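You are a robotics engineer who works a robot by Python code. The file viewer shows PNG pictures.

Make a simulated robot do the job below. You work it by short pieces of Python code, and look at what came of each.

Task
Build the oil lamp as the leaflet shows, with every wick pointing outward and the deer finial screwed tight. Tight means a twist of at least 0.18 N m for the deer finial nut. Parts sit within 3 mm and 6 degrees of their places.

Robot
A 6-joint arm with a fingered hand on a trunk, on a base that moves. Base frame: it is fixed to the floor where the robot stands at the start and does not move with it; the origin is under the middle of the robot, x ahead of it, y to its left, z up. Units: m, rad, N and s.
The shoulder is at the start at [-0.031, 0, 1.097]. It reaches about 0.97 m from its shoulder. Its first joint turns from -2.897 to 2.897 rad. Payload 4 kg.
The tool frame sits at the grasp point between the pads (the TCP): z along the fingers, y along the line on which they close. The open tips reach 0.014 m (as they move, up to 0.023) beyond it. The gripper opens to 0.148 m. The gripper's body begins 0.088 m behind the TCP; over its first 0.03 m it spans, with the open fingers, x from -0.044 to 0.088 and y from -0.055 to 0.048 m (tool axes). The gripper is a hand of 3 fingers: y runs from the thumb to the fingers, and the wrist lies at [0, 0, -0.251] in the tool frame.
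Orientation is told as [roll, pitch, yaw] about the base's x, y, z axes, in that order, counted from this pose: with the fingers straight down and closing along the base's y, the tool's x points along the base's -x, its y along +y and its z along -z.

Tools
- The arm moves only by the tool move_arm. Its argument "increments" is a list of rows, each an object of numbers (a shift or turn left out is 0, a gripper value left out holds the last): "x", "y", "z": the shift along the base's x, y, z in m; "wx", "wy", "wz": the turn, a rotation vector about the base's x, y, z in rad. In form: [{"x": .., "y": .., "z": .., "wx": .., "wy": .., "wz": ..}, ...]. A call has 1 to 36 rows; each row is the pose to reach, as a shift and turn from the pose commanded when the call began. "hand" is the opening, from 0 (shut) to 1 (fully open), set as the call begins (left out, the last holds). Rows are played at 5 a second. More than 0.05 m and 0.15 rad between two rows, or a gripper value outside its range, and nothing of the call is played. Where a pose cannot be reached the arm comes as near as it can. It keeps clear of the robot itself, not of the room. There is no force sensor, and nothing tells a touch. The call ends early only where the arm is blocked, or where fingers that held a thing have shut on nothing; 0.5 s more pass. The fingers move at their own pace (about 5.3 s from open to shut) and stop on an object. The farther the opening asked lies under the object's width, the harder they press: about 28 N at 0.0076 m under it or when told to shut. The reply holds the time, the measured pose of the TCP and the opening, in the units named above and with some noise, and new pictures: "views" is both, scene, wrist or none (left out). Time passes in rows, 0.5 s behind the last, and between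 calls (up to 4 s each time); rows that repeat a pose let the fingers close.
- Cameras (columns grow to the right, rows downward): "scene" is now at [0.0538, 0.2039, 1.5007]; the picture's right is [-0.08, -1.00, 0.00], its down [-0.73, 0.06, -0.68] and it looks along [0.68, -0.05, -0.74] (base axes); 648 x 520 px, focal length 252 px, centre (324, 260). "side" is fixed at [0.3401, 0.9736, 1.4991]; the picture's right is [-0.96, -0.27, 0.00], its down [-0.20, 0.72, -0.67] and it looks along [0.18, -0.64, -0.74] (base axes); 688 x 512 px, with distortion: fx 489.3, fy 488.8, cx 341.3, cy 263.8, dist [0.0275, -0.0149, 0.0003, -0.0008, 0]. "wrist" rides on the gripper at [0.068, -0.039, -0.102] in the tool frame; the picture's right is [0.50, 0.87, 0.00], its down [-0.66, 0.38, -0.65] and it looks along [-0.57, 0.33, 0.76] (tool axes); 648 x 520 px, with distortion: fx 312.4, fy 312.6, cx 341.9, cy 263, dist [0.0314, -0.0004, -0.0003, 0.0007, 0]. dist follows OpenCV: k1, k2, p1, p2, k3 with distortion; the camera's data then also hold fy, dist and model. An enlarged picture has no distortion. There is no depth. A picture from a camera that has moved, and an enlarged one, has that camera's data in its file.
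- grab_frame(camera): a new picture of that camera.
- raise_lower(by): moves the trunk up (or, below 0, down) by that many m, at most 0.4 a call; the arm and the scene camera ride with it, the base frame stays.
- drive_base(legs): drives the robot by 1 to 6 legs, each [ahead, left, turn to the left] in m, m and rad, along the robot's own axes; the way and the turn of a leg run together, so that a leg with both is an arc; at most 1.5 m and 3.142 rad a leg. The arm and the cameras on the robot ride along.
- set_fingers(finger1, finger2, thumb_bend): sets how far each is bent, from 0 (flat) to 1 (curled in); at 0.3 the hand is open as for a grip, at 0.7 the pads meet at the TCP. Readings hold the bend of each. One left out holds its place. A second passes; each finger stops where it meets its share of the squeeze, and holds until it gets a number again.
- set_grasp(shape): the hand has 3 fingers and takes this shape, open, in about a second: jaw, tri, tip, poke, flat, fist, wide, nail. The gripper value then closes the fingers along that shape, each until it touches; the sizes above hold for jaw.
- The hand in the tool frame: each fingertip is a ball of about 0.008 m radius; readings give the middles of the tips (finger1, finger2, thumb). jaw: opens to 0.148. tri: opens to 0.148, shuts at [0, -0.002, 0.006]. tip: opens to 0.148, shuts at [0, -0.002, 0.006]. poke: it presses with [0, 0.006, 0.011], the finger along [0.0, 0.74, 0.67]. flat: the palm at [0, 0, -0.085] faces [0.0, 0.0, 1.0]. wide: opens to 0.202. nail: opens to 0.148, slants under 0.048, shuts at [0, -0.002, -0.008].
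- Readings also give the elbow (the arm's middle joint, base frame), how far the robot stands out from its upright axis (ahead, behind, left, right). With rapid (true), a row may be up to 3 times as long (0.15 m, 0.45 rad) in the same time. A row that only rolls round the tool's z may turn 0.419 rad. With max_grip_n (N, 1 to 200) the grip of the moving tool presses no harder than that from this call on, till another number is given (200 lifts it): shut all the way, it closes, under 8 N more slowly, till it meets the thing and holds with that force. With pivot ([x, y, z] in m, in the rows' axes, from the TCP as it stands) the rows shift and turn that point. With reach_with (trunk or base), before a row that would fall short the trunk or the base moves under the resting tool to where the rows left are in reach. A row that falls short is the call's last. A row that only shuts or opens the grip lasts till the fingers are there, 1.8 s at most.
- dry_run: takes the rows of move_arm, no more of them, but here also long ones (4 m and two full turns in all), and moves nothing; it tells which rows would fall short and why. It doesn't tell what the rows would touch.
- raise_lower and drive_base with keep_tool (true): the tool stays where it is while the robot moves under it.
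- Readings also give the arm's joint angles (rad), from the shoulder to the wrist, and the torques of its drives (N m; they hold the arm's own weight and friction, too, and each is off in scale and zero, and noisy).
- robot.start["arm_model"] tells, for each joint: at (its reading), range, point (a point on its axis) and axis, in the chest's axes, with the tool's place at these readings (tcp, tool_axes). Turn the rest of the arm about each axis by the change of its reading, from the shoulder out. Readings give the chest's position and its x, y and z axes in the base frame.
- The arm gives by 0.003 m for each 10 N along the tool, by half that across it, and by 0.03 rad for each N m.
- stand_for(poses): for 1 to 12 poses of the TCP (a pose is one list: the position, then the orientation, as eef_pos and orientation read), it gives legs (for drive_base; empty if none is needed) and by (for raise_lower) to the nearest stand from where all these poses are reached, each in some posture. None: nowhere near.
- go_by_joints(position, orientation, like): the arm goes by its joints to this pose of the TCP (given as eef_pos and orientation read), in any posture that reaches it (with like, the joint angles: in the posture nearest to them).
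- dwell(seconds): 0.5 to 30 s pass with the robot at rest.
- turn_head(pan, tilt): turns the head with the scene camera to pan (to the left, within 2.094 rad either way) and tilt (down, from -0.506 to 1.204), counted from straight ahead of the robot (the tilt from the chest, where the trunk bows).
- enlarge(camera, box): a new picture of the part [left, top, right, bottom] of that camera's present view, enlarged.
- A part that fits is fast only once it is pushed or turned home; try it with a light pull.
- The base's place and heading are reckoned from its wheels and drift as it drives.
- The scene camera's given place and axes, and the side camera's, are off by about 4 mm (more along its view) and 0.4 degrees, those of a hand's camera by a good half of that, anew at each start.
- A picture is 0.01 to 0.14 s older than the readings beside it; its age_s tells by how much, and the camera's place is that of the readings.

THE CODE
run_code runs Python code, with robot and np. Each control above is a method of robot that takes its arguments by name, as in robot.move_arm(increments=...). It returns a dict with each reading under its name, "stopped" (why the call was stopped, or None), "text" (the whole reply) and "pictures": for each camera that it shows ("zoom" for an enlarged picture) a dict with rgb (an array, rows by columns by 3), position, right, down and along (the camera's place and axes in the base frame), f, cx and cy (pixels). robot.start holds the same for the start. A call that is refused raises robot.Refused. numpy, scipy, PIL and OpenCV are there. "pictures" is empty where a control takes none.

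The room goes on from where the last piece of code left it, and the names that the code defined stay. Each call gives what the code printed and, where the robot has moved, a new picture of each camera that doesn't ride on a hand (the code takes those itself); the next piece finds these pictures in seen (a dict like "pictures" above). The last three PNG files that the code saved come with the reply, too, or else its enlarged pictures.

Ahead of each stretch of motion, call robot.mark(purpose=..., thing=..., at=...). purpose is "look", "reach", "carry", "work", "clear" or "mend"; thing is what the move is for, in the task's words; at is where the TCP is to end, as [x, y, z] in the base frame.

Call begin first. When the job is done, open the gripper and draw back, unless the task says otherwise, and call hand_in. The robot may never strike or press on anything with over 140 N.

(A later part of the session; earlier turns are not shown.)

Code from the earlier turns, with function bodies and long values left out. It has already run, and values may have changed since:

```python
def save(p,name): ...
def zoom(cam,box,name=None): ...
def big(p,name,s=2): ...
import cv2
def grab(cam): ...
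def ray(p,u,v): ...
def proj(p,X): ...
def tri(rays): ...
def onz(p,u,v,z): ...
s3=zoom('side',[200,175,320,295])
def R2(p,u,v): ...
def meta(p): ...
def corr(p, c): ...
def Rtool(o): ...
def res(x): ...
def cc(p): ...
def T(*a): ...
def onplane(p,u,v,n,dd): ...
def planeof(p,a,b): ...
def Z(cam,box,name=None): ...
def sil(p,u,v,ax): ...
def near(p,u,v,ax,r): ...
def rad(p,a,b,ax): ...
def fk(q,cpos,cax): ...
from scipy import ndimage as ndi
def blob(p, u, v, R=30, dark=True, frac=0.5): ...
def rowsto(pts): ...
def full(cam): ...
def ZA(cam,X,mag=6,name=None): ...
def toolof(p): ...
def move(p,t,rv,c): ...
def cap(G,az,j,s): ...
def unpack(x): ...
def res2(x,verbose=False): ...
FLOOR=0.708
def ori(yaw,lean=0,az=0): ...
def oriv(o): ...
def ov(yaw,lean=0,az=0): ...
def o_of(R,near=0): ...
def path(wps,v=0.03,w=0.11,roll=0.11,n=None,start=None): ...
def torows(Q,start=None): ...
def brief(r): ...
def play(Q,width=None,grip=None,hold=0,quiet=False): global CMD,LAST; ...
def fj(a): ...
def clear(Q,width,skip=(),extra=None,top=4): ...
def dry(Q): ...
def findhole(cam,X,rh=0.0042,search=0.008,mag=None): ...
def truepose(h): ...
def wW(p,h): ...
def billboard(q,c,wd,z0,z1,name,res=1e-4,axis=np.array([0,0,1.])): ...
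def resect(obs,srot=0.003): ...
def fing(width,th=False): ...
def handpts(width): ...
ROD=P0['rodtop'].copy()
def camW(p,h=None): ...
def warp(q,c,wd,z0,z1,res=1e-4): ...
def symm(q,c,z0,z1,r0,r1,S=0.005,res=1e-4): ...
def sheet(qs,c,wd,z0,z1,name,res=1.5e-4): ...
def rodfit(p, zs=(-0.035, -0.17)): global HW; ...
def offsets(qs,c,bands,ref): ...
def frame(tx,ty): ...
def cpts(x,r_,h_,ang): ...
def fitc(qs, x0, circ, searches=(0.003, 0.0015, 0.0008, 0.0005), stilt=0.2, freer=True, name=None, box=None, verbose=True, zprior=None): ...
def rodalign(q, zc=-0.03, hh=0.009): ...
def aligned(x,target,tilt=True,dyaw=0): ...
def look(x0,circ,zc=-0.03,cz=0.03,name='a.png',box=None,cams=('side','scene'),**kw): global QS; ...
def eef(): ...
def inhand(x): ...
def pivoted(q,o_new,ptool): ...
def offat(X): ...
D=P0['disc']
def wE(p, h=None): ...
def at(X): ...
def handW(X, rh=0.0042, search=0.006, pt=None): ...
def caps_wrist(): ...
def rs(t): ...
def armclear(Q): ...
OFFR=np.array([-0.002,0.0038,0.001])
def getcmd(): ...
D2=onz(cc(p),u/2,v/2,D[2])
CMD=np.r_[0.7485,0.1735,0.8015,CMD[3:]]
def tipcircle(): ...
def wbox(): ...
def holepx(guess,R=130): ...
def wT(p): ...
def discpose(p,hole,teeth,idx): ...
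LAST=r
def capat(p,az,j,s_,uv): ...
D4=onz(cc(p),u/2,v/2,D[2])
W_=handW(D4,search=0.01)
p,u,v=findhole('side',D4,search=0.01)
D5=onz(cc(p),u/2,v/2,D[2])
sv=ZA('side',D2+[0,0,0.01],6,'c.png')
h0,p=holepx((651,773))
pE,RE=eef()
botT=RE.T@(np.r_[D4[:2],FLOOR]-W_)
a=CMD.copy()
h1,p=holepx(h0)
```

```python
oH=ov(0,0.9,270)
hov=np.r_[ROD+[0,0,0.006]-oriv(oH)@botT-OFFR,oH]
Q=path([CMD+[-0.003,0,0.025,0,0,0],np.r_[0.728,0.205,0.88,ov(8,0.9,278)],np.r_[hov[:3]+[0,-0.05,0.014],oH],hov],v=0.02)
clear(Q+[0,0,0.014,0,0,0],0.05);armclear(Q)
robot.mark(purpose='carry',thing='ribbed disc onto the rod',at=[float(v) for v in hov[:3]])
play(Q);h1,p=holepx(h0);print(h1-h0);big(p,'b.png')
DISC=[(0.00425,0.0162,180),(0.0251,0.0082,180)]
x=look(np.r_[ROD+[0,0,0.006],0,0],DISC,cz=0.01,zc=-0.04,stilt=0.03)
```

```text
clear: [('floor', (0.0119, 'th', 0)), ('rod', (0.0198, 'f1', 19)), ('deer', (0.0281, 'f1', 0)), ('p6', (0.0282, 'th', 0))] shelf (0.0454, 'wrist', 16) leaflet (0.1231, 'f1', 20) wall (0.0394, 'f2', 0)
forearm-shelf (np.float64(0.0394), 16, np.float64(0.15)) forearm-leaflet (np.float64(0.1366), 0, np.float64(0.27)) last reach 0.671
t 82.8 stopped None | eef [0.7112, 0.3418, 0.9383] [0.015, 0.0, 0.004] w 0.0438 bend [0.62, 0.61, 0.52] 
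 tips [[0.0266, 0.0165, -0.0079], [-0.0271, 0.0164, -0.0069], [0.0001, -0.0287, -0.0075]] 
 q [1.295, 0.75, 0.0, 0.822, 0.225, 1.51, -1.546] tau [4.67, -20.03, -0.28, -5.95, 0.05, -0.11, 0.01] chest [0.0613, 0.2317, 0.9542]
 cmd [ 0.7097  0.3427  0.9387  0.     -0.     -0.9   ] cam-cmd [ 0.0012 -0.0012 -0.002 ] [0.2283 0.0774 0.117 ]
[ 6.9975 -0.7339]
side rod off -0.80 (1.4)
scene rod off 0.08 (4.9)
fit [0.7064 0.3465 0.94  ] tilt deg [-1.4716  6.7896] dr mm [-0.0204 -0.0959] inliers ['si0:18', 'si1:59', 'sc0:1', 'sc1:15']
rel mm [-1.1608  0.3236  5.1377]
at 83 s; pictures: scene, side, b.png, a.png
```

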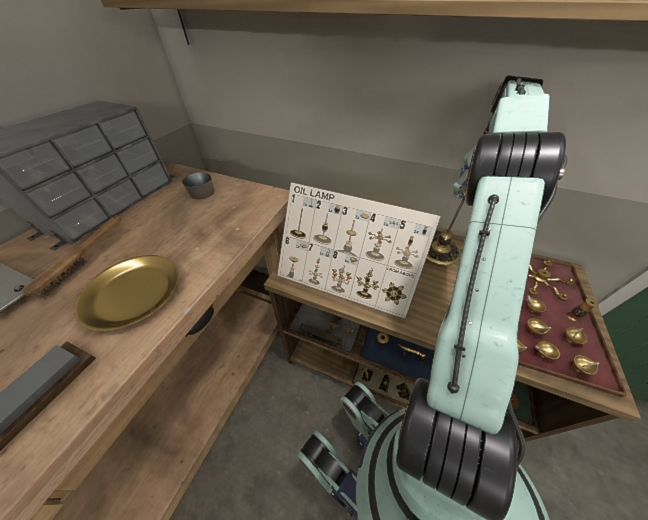

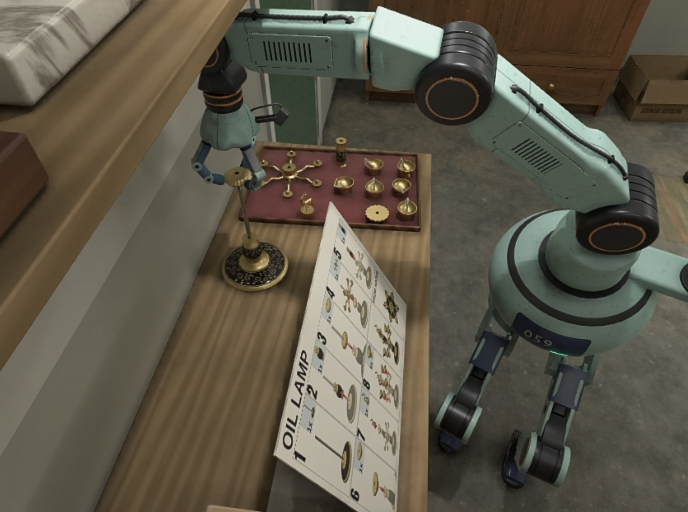

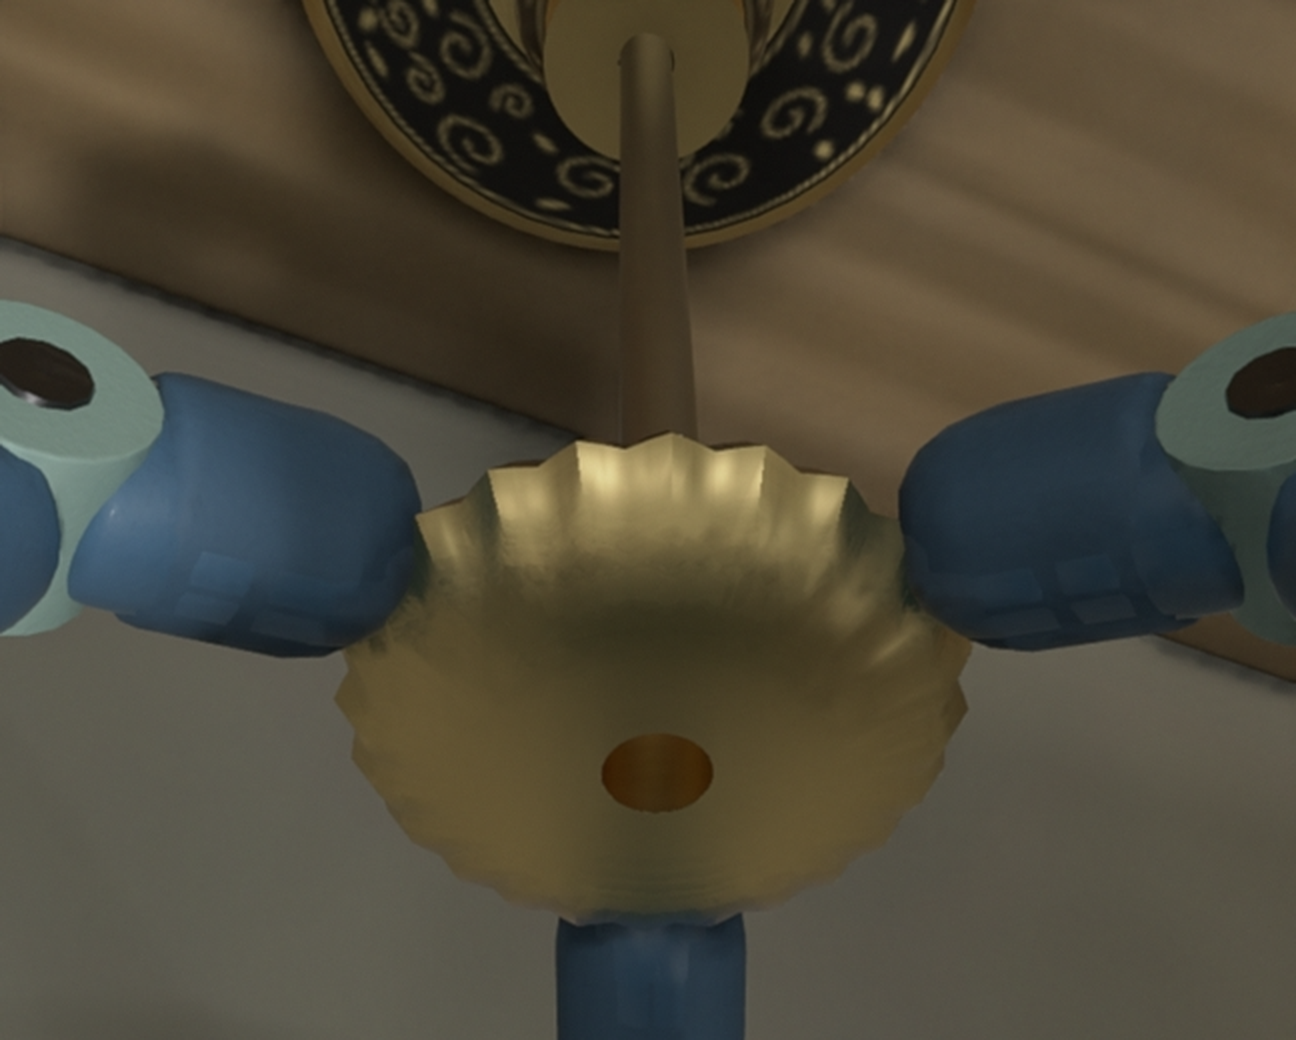

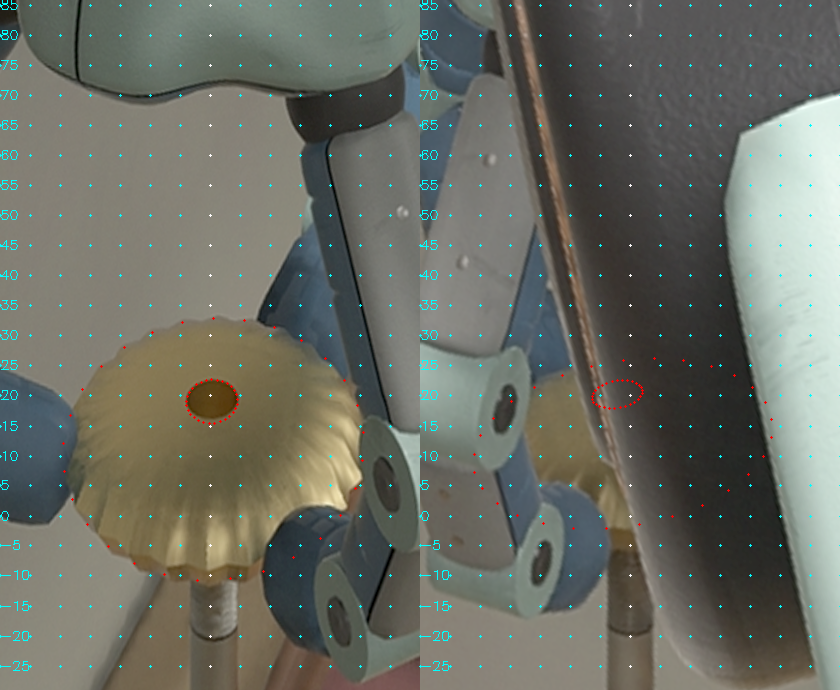

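```python
def rodline(q,z0,z1,S=0.004,c=None,r_=0.004,slope=0.03,verbose=True):
    c=ROD if c is None else c;res=0.5e-4
    d=c-q['position'];side=np.cross(d,[0,0,1.]);side/=np.linalg.norm(side)
    N=int((r_+S+0.004)/res);xs=np.arange(-N,N+1)*res;zs=np.linspace(z1,z0,120);XX,ZZ=np.meshgrid(xs,zs)
    uv=(proj(q,c+XX.reshape(-1,1)*side+ZZ.reshape(-1,1)*np.array([0,0,1.]))-0.5).reshape(*XX.shape,2)
    im=np.asarray(q['rgb']).astype(np.float32);I=np.stack([ndi.map_coordinates(im[...,k],[uv[...,1],uv[...,0]],order=3,mode='nearest') for k in range(3)],-1)
    g=np.linalg.norm(ndi.gaussian_filter(I,(1.5,2,0),order=(0,1,0)),axis=2);g=g/(ndi.maximum_filter1d(g,21,axis=1)+0.3)
    def score(a,b):
        xc=a+b*(zs-z1);return sum(ndi.map_coordinates(g,[np.arange(120),N+(xc+s*r_)/res],order=1).clip(0)**2 for s in(-1,1)).mean()
    best=max((score(a,b),a,b) for a in np.arange(-S,S,1e-4) for b in (np.arange(-slope,slope+1e-9,min(2e-4/(z1-z0),slope)) if slope else [0]))
    best=max((score(a,b),a,b) for a in best[1]+np.arange(-2e-4,2e-4,2e-5) for b in (best[2]+np.arange(-2,2.1,0.5)*1e-4/(z1-z0) if slope else [0]))
    if verbose: print(q['cam'],'rod line score %.2f off %.2f mm slope %.4f'%(best[0],best[1]*1e3,best[2]))
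    return best[1],best[2],side
def onrod(q,z0,z1,**kw):
    a,b,side=rodline(q,z0,z1,**kw);return move(q,-a*side,-b*np.cross([0,0,1.],side),ROD+[0,0,z1])
rodline(cc(s3),-0.19,-0.003);rodline(cc(sv),-0.13,-0.003);rodline(cc(sv),-0.016,-0.003,slope=0)
def lat(q,u,v):
    o,d=R2(q,u,v);dd=ROD-o;side=np.cross(dd,[0,0,1.]);side/=np.linalg.norm(side);m=np.cross(side,[0,0,1.]);Y=o+d*(dd@m)/(d@m)-ROD
    return side[:2],Y@side,Y[2]
def holeoff(hz,wr=(-0.135,-0.035),sr=(-0.10,-0.015),wguess=None,name='a.png'):
    ps=ZA('side',ROD+[0,0,-0.02+hz/2]);qs_=onrod(cc(ps),*sr,S=0.002,slope=0.01);e=proj(qs_,ROD+[0,0,hz])[0]*2
    g0=np.asarray(ps['rgb']).astype(np.float32)[...,1];g=cv2.GaussianBlur(g0,(0,0),5)-cv2.GaussianBlur(g0,(0,0),16);u,v=int(e[0]/2),int(e[1]/2);sub=g[v-18:v+19,u-18:u+19];j,i=np.unravel_index(sub.argmin(),sub.shape)
    bs=blob(ps,2*(u-18+i),2*(v-18+j),48);bs=blob(ps,*bs,48)
    pw=Z('wrist',[162,90,522,378]);qw=onrod(onrod(wE(pw),*wr,S=0.006,verbose=False),*wr,S=0.001,slope=0.005)
    e=proj(qw,ROD+[0,0,hz])[0]*2;rp=0.0042/0.12*pw['f']
    g0=np.asarray(pw['rgb']).astype(np.float32)[...,1:].mean(2);g=cv2.GaussianBlur(g0,(0,0),rp*.4)-cv2.GaussianBlur(g0,(0,0),rp*1.2);u,v=int(e[0]/2),int(e[1]/2);sub=g[v-25:v+26,u-25:u+26];j,i=np.unravel_index(sub.argmin(),sub.shape)
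    pg=dict(rgb=np.asarray(pw['rgb'])[...,1:]);bw=blob(pg,2*(u-25+i),2*(v-25+j),rp*3.2);bw=blob(pg,*bw,rp*3.2)
    A,B=lat(qs_,*bs),lat(qw,*bw);xy=np.linalg.solve(np.array([A[0],B[0]]),[A[1],B[1]])
    o,d=R2(qs_,*bs);z=(o+d*((ROD[:2]+xy-o[:2])@d[:2])/(d[:2]@d[:2]))[2]-ROD[2]
    print('lateral mm side %.2f wrist %.2f'%(A[1]*1e3,B[1]*1e3),'hole rel mm',np.r_[xy,z]*1e3)
    if name: sheet([qs_,qw],ROD,0.035,-0.04,hz+0.025,name)
    global QS;QS=[qs_,qw]
    return np.r_[xy,z]
hrel=holeoff(0.02)
```

```text
side rod line score 1.33 off -0.12 mm slope -0.0011
side rod line score 1.41 off -0.18 mm slope -0.0009
side rod line score 1.24 off -0.30 mm slope 0.0000
side rod line score 1.17 off -0.04 mm slope 0.0006
wrist rod line score 0.99 off 0.00 mm slope 0.0000
lateral mm side -0.38 wrist 0.42 hole rel mm [ 0.5333 -0.1677 19.2422]
at 83 s; pictures: a.png
```

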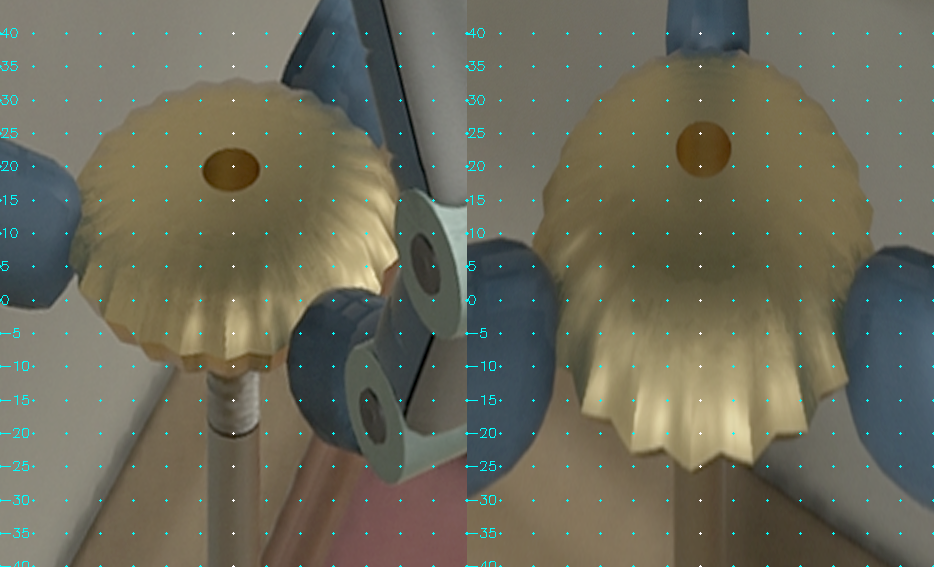

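```python
a=CMD+[-0.0004,0.0001,-0.002,0,0,0];b=a+[0,0,-0.009,0,0,0]
play(path([a,b],n=6));tipcircle()
hrel=holeoff(0.008,wr=(-0.135,-0.05),sr=(-0.10,-0.028))
```

```text
t 84.3 stopped None | eef [0.7105, 0.342, 0.9267] [0.016, 0.0, 0.004] w 0.0438 bend [0.62, 0.61, 0.52] 
 tips [[0.0266, 0.0165, -0.0079], [-0.0271, 0.0164, -0.0069], [0.0001, -0.0287, -0.0075]] 
 q [1.29, 0.747, 0.0, 0.86, 0.225, 1.475, -1.55] tau [4.02, -20.02, -0.4, -5.95, -0.03, -0.08, 0.04] chest [0.0613, 0.2317, 0.9542]
 cmd [ 0.7093  0.3428  0.9277  0.     -0.     -0.9   ] cam-cmd [ 0.0009 -0.0013 -0.0015] [0.1659 0.0143 0.0531]
tip circle [-0.0002  0.0019  0.0306] z [-0.0079 -0.0069 -0.0075]
side rod line score 1.14 off -0.04 mm slope 0.0011
wrist rod line score 0.97 off -0.02 mm slope -0.0003
lateral mm side -0.40 wrist -0.30 hole rel mm [0.1891 0.4684 7.5459]
at 84 s; pictures: scene, side, a.png
```

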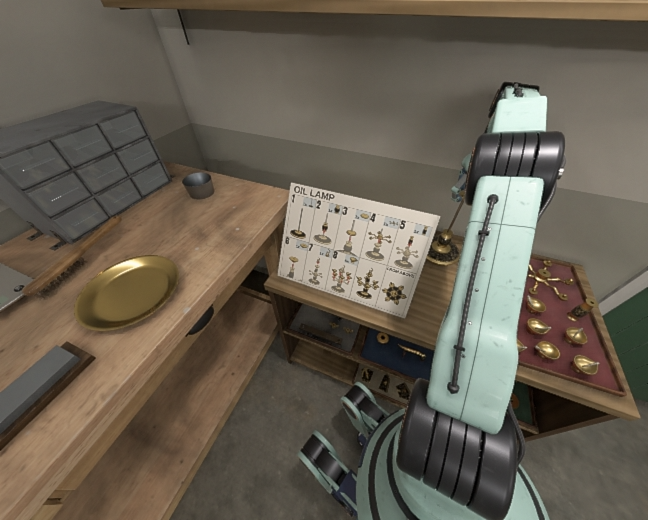

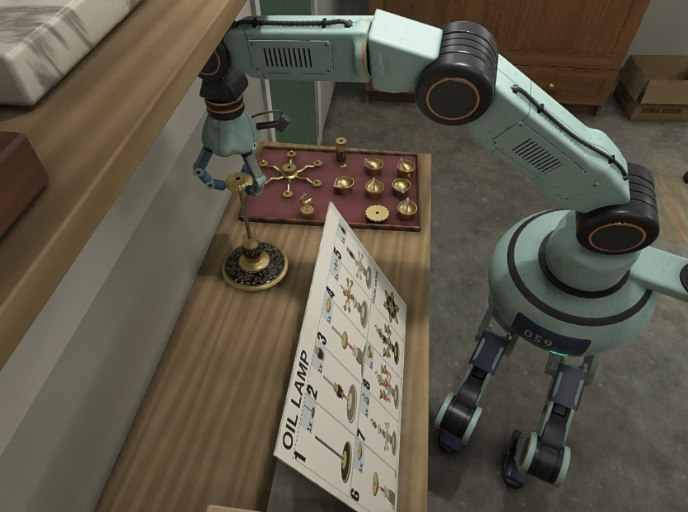

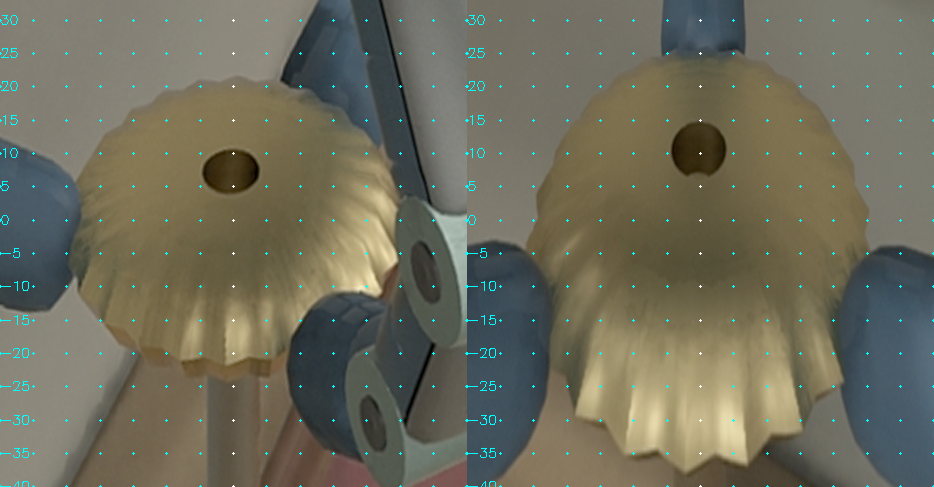

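```python
RODC=(CMD[:3]+oriv(CMD[3:])@[-0.0003,0.0012,-0.008])[:2]-hrel[:2];print(RODC)
a=CMD+[-0.0001,-0.0002,-0.058,0,0,0]
play(path([a],v=0.013),quiet=True)
fl=np.array([0,0.0163,-0.0075])
Q=np.array([pivoted(a,ov(0,0.9+t,270),fl) for t in (1,2.5,4.5,6.5,8.5,10,10.5)])
play(Q,grip=6);tipcircle()
big(full('wrist'),'a.png');sv=ZA('side',ROD+[0,0,-0.05],6,'c.png');rodline(cc(sv),-0.03,-0.003,slope=0)
```

```text
[0.7094 0.3434]
t 87.8 stopped None | eef [0.7096, 0.3441, 0.8661] [0.196, 0.002, 0.005] w 0.0414 bend [0.63, 0.62, 0.52] 
 tips [[0.0241, 0.0154, -0.0081], [-0.0261, 0.0161, -0.0081], [0.0001, -0.0287, -0.0075]] 
 q [1.335, 0.768, 0.0, 1.031, 0.422, 1.318, -1.688] tau [4.46, -20.24, -0.32, -5.48, 0.19, 0.19, -0.02] chest [0.0615, 0.2317, 0.9542]
 cmd [  0.7092   0.3443   0.8669   0.      -0.     -11.4   ] cam-cmd [ 0.0011 -0.0001 -0.0004] [0.1127 0.1799 0.1654]
tip circle [-0.0012  0.0006  0.0293] z [-0.0081 -0.0081 -0.0075]
side rod line score 1.15 off -0.10 mm slope 0.0000
at 88 s; pictures: scene, side, a.png, c.png
```

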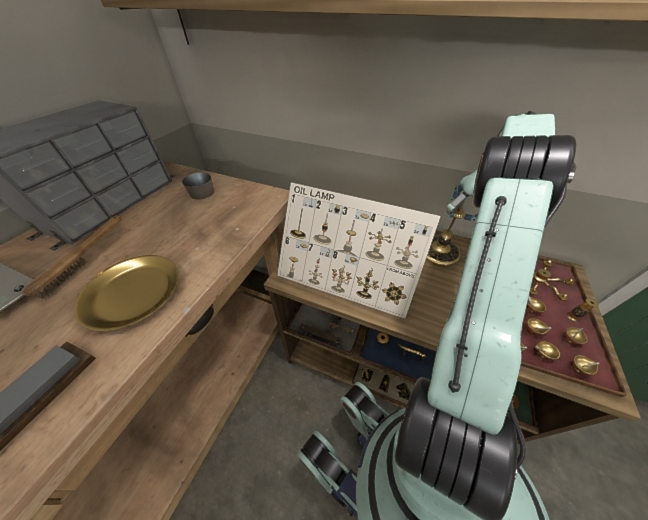

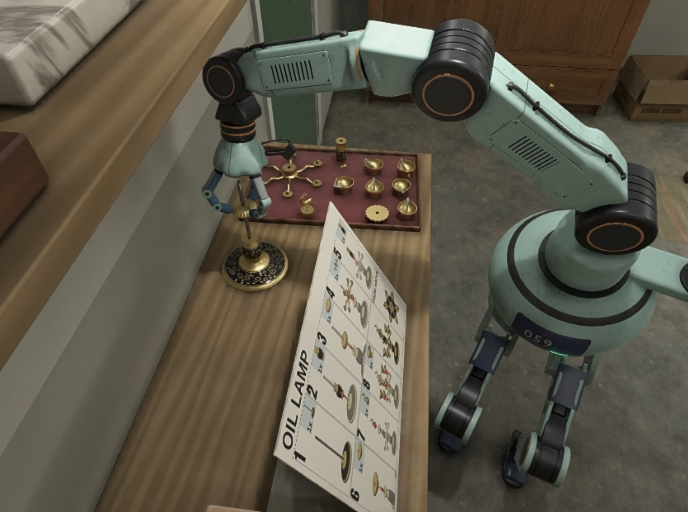

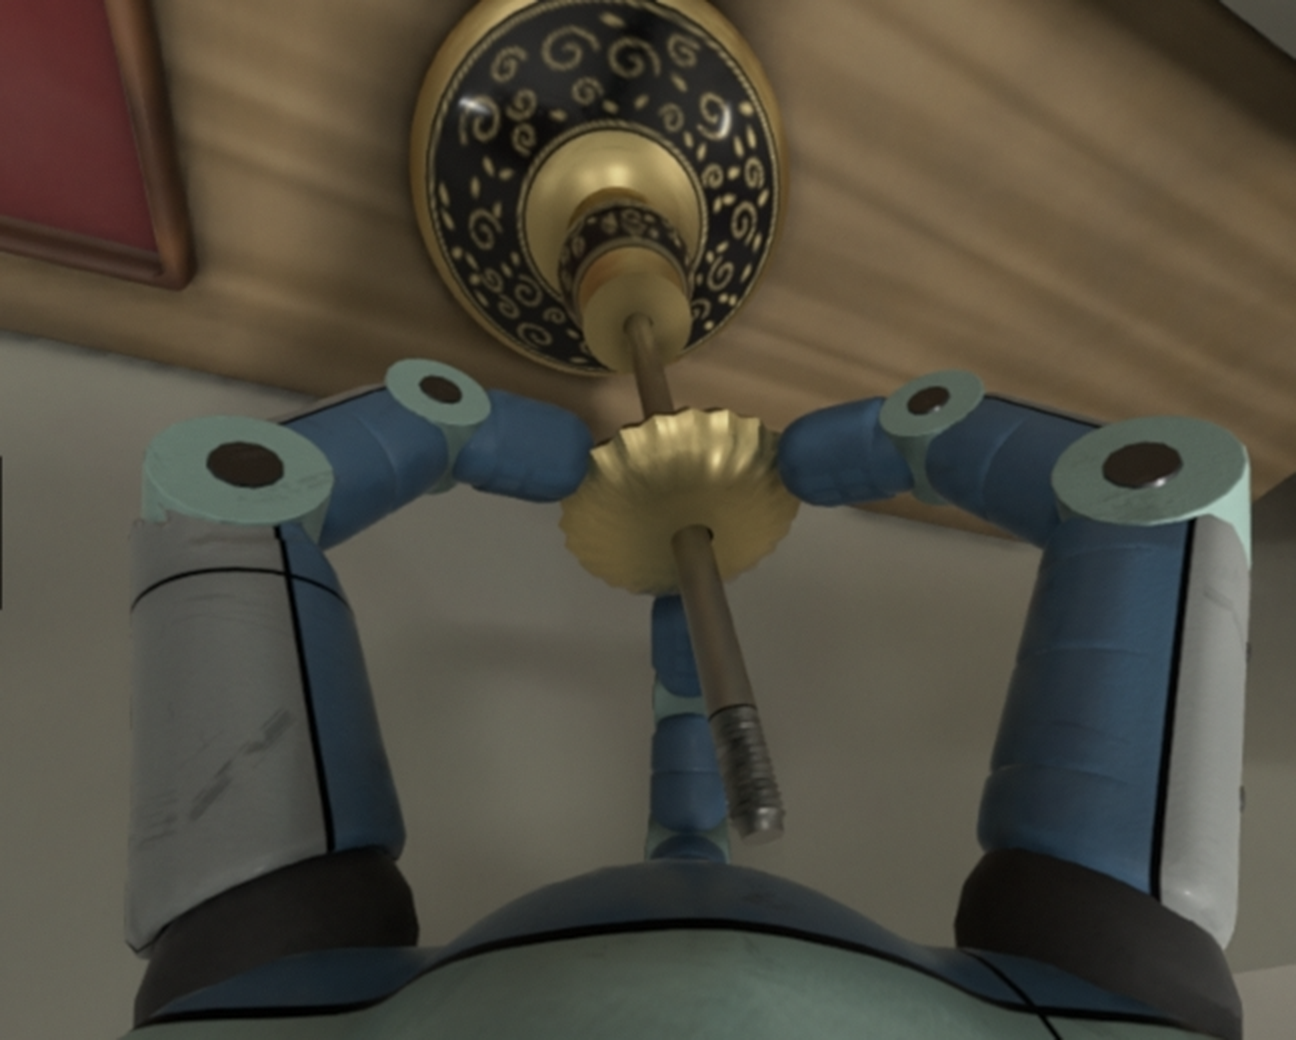

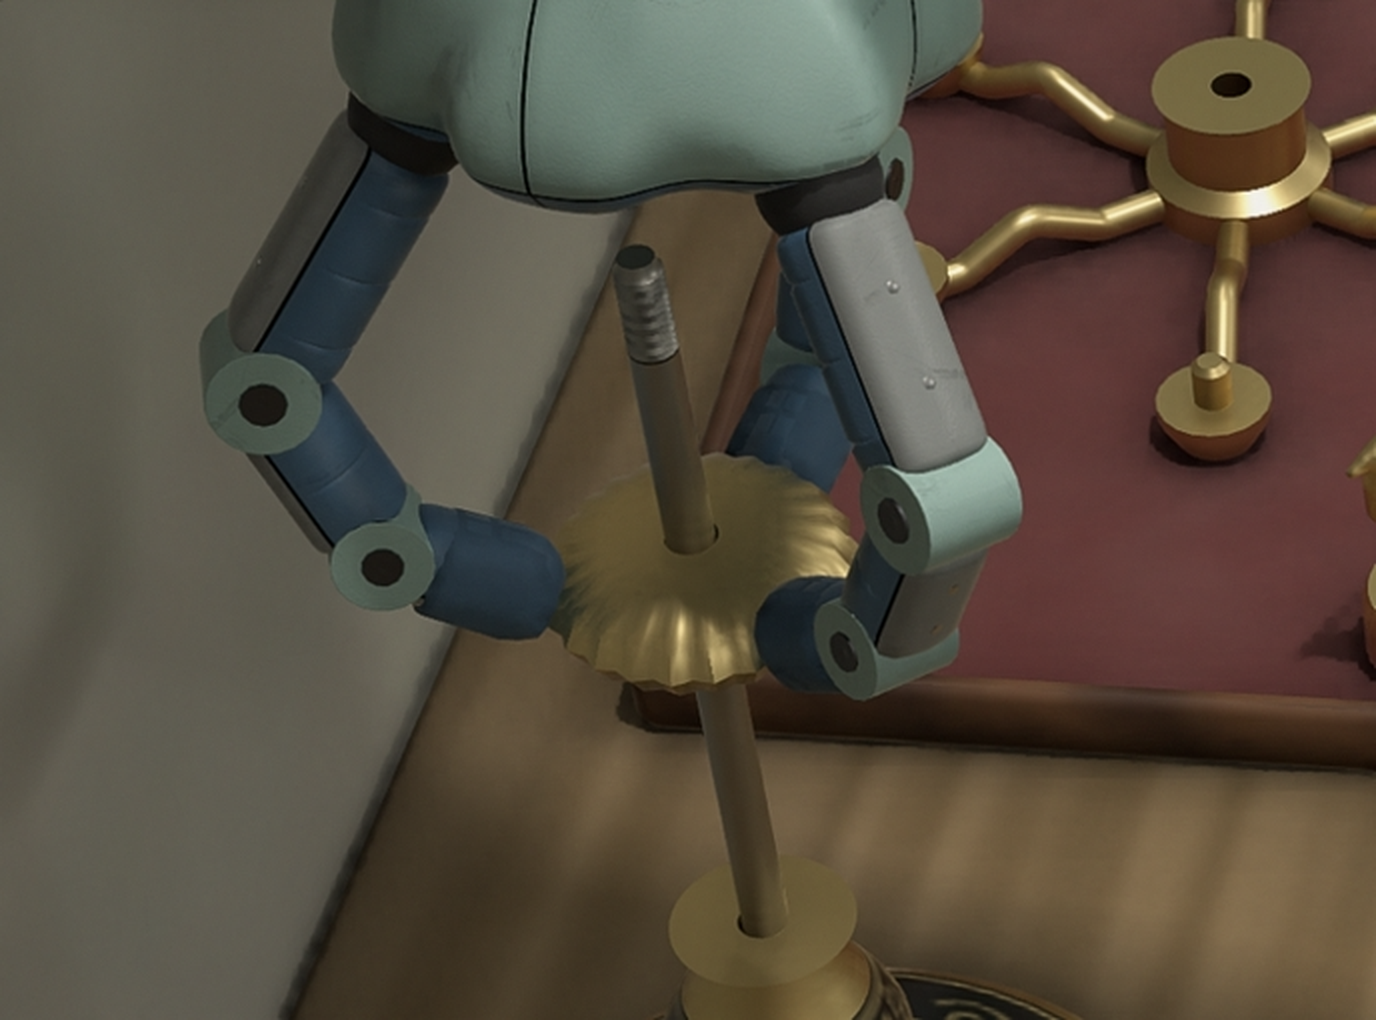

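```python
th=np.array([0,-0.028,-0.0078])
def thumbpose(theta,s,z):
    o_=ov(0,theta,270);return np.r_[np.r_[RODC+[0,-s],z]-oriv(o_)@th,o_]
t0=CMD[:3]+oriv(CMD[3:])@th;print(t0,RODC[1]-t0[1])
us=np.array([0.03,0.1,0.2,0.3,0.4,0.5,0.6,0.7,0.8,0.9,0.97,1])
Q=np.array([thumbpose(11.4+25.6*u,(RODC[1]-t0[1])*(1-u)+0.0245*u,t0[2]-0.016*u) for u in us]);dry(Q)
play(Q,width=0.0415,grip=5);tipcircle()
big(full('wrist'),'a.png');sv=ZA('side',ROD+[0,0,-0.06],6,'c.png');rodline(cc(sv),-0.03,-0.003,slope=0)
zv=ZA('scene',ROD+[0,0,-0.09],6,'b.png');rodline(camW(zv),-0.02,-0.003,slope=0)
```

```text
[0.7092 0.3153 0.869 ] 0.028110928498675136
dry: every row is in reach
t 90.6 stopped None | eef [0.7096, 0.3462, 0.8639] [0.644, 0.004, 0.003] w 0.0408 bend [0.63, 0.62, 0.52] 
 tips [[0.0241, 0.0154, -0.0081], [-0.0249, 0.0163, -0.008], [-0.0004, -0.0277, -0.0078]] 
 q [1.471, 0.846, 0.0, 1.084, 0.866, 1.407, -1.972] tau [4.5, -20.54, -0.39, -5.42, 0.54, 0.14, 0.01] chest [0.0612, 0.2317, 0.9542]
 cmd [  0.7094   0.346    0.8636   0.      -0.     -37.    ] cam-cmd [ 0.0007 -0.0008 -0.0012] [0.1901 0.2504 0.2602]
tip circle [-0.0007  0.001   0.0287] z [-0.0081 -0.008  -0.0078]
side rod line score 0.84 off -0.04 mm slope 0.0000
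scene rod line score 1.45 off -0.06 mm slope 0.0000
at 91 s; pictures: scene, side, a.png, c.png, b.png
```

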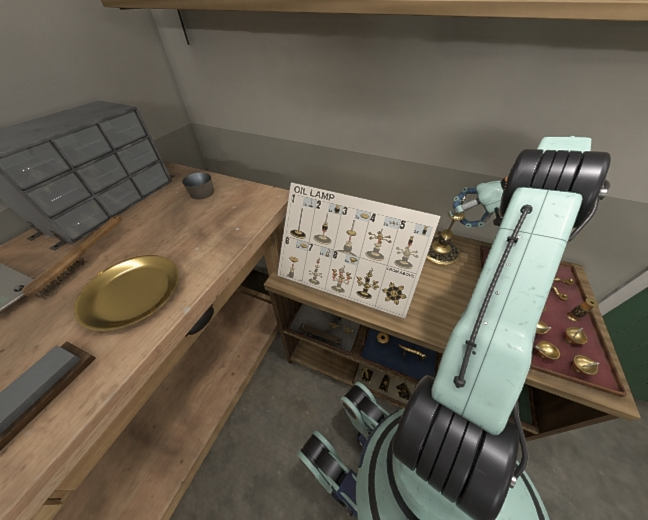

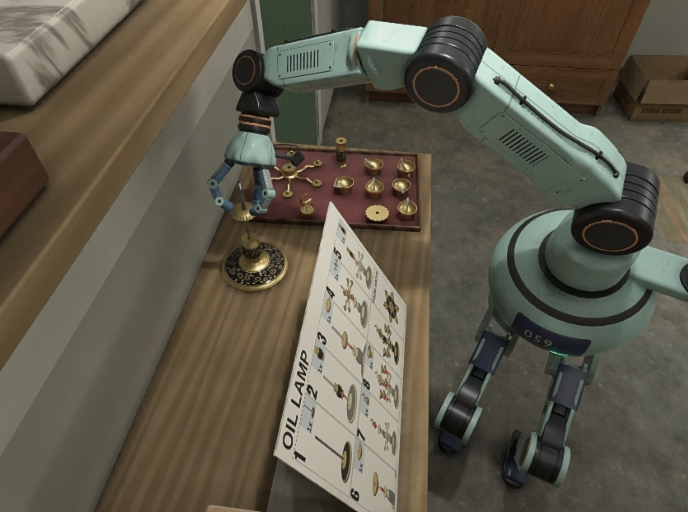

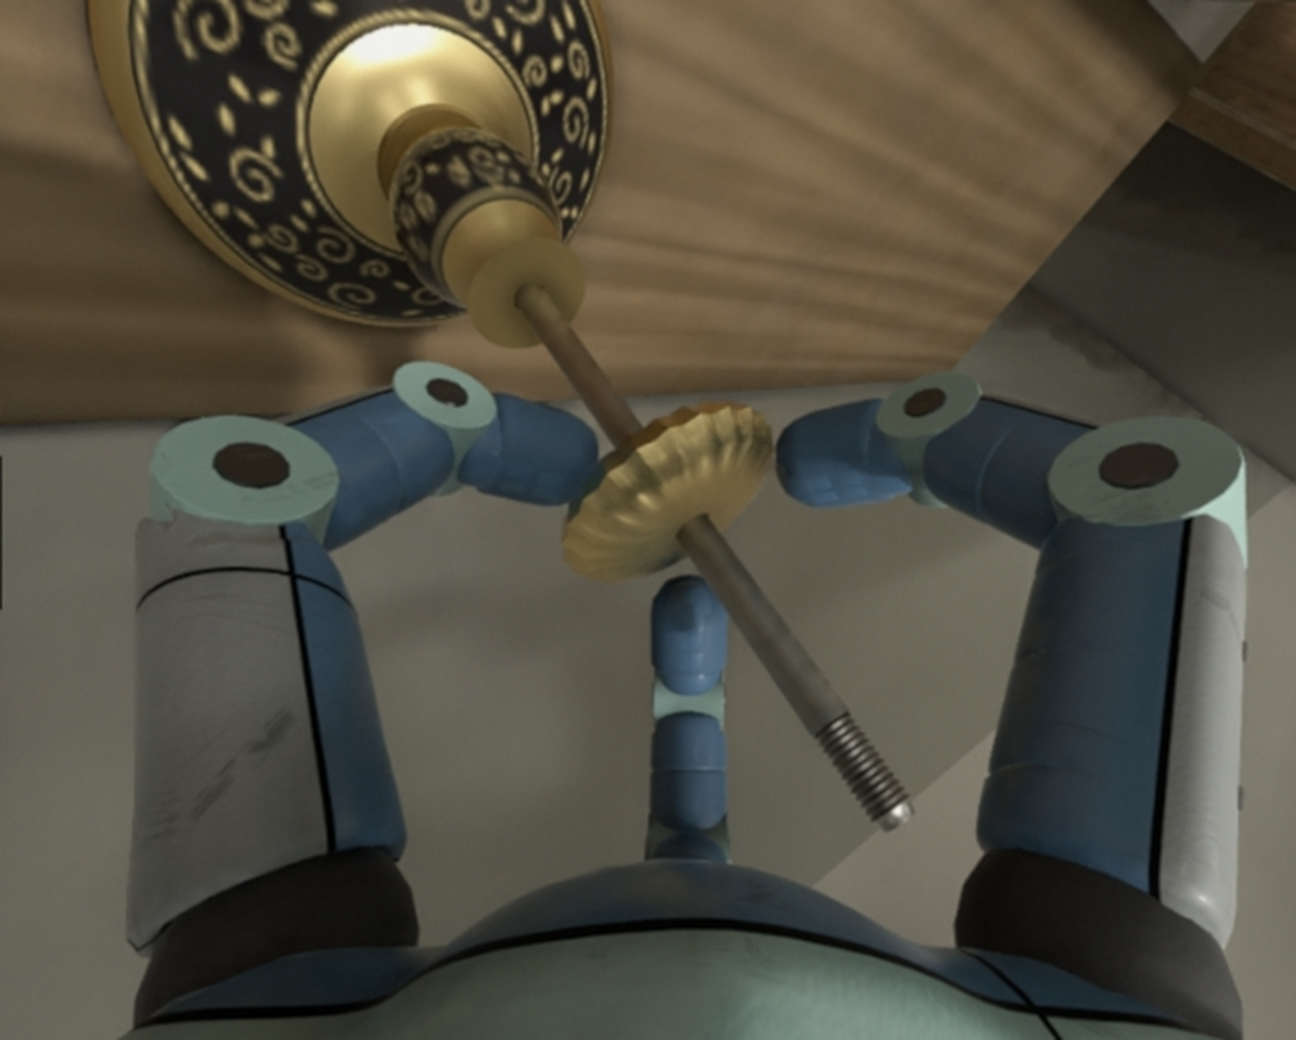

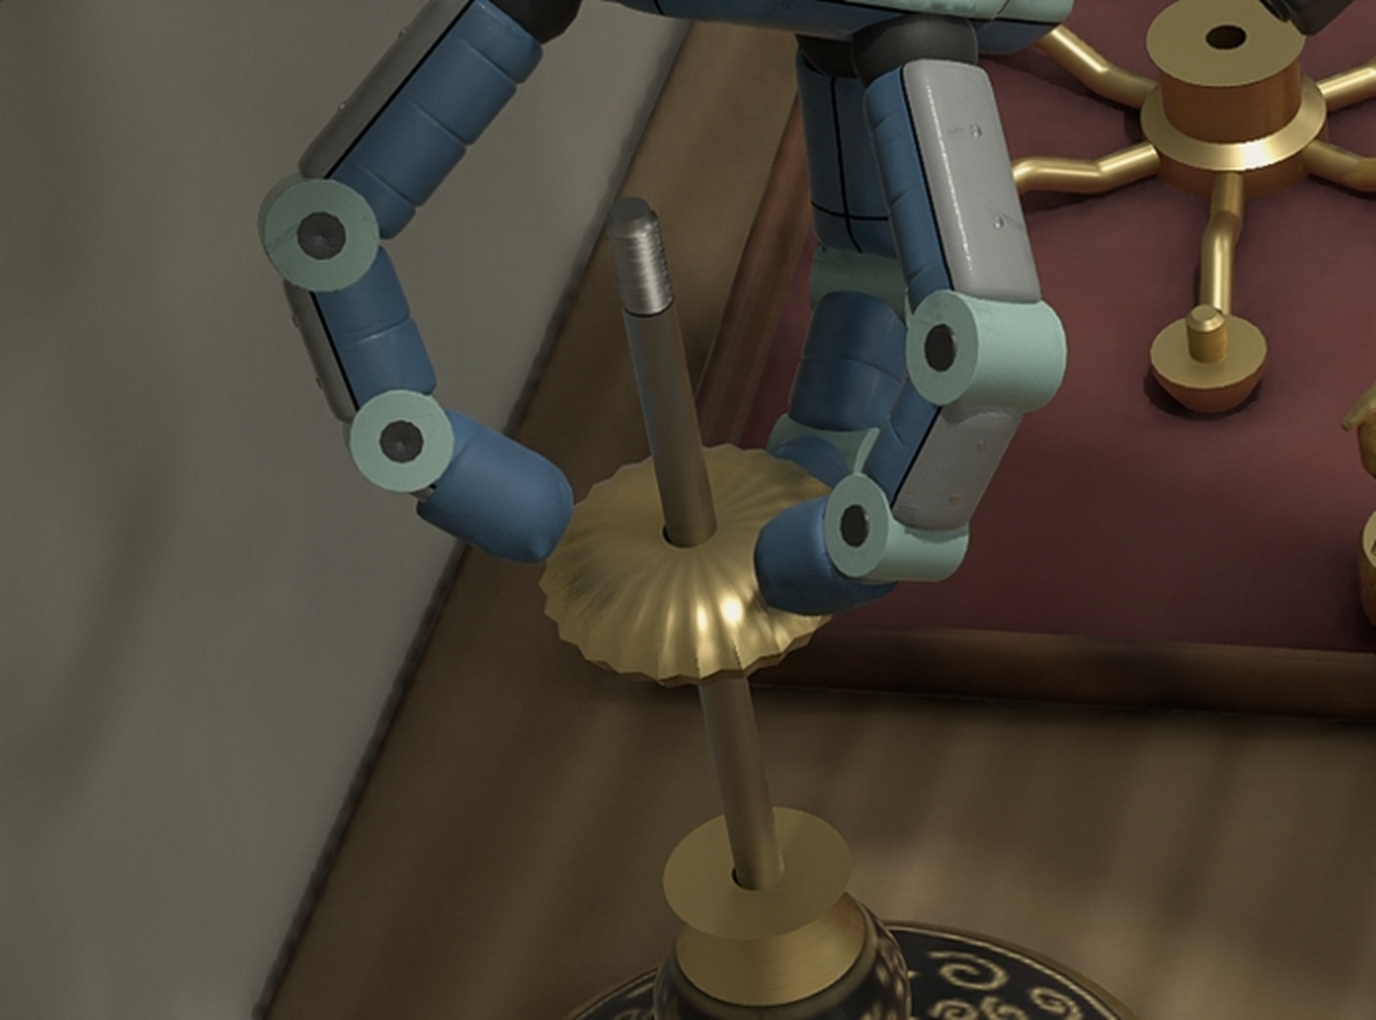

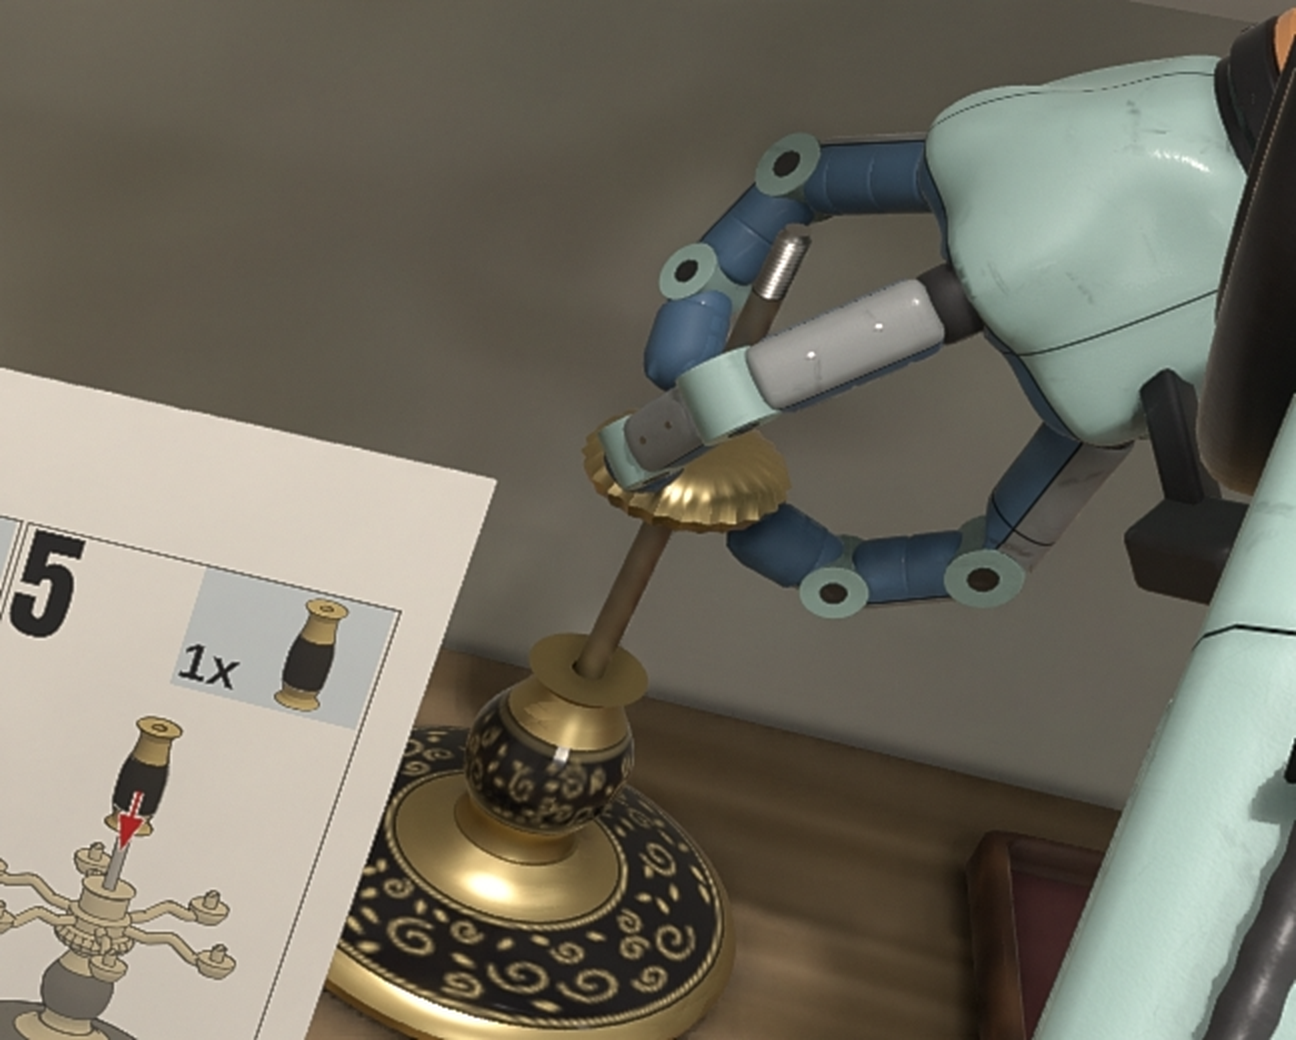

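```python
import inspect
q1=thumbpose(37,0.0248,0.805);q2=thumbpose(37,0.0258,0.787)
Q=path([q1,q2],v=0.009);clear(Q,0.0415,top=5);armclear(Q);dry(Q);print(len(Q),q2)
robot.mark(purpose='carry',thing='ribbed disc',at=list(map(float,q2[:3])))
play(Q)
QS=[camW(ZA(c,ROD+[0,0,-0.12],4)) for c in ('side','scene')]
sheet(QS,ROD,0.06,-0.21,0.0,'a.png',res=2.5e-4)
big(full('wrist'),'b.png')
```

```text
clear: [('vase', (-0.0075, 'th', 10)), ('vasetop', (-0.0039, 'th', 7)), ('rod', (0.0077, 'th', 1)), ('base', (0.0425, 'th', 10)), ('floor', (0.0595, 'th', 10))] shelf (0.2008, 'wrist', 0) leaflet (0.1264, 'f1', 3) wall (0.0627, 'f2', 0)
forearm-shelf (np.float64(0.1116), 0, np.float64(0.22)) forearm-leaflet (np.float64(0.1409), 10, np.float64(0.18)) last reach 0.621
dry: every row is in reach
11 [  0.7094   0.3447   0.7976   0.      -0.     -37.    ]
t 93.6 stopped None | eef [0.7085, 0.3442, 0.7976] [0.644, 0.004, 0.003] w 0.0412 bend [0.63, 0.62, 0.52] 
 tips [[0.0244, 0.0141, -0.008], [-0.0252, 0.0147, -0.008], [0.0, -0.0285, -0.0084]] 
 q [1.452, 0.918, 0.0, 1.141, 0.892, 1.312, -2.063] tau [4.63, -20.72, -0.42, -5.16, 0.37, 0.13, 0.1] chest [0.0612, 0.2317, 0.9542]
 cmd [  0.7094   0.3447   0.7976   0.      -0.     -37.    ] cam-cmd [ 0.0003 -0.0008 -0.0015] [0.2494 0.3116 0.3562]
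at 94 s; pictures: scene, side, a.png, b.png
```

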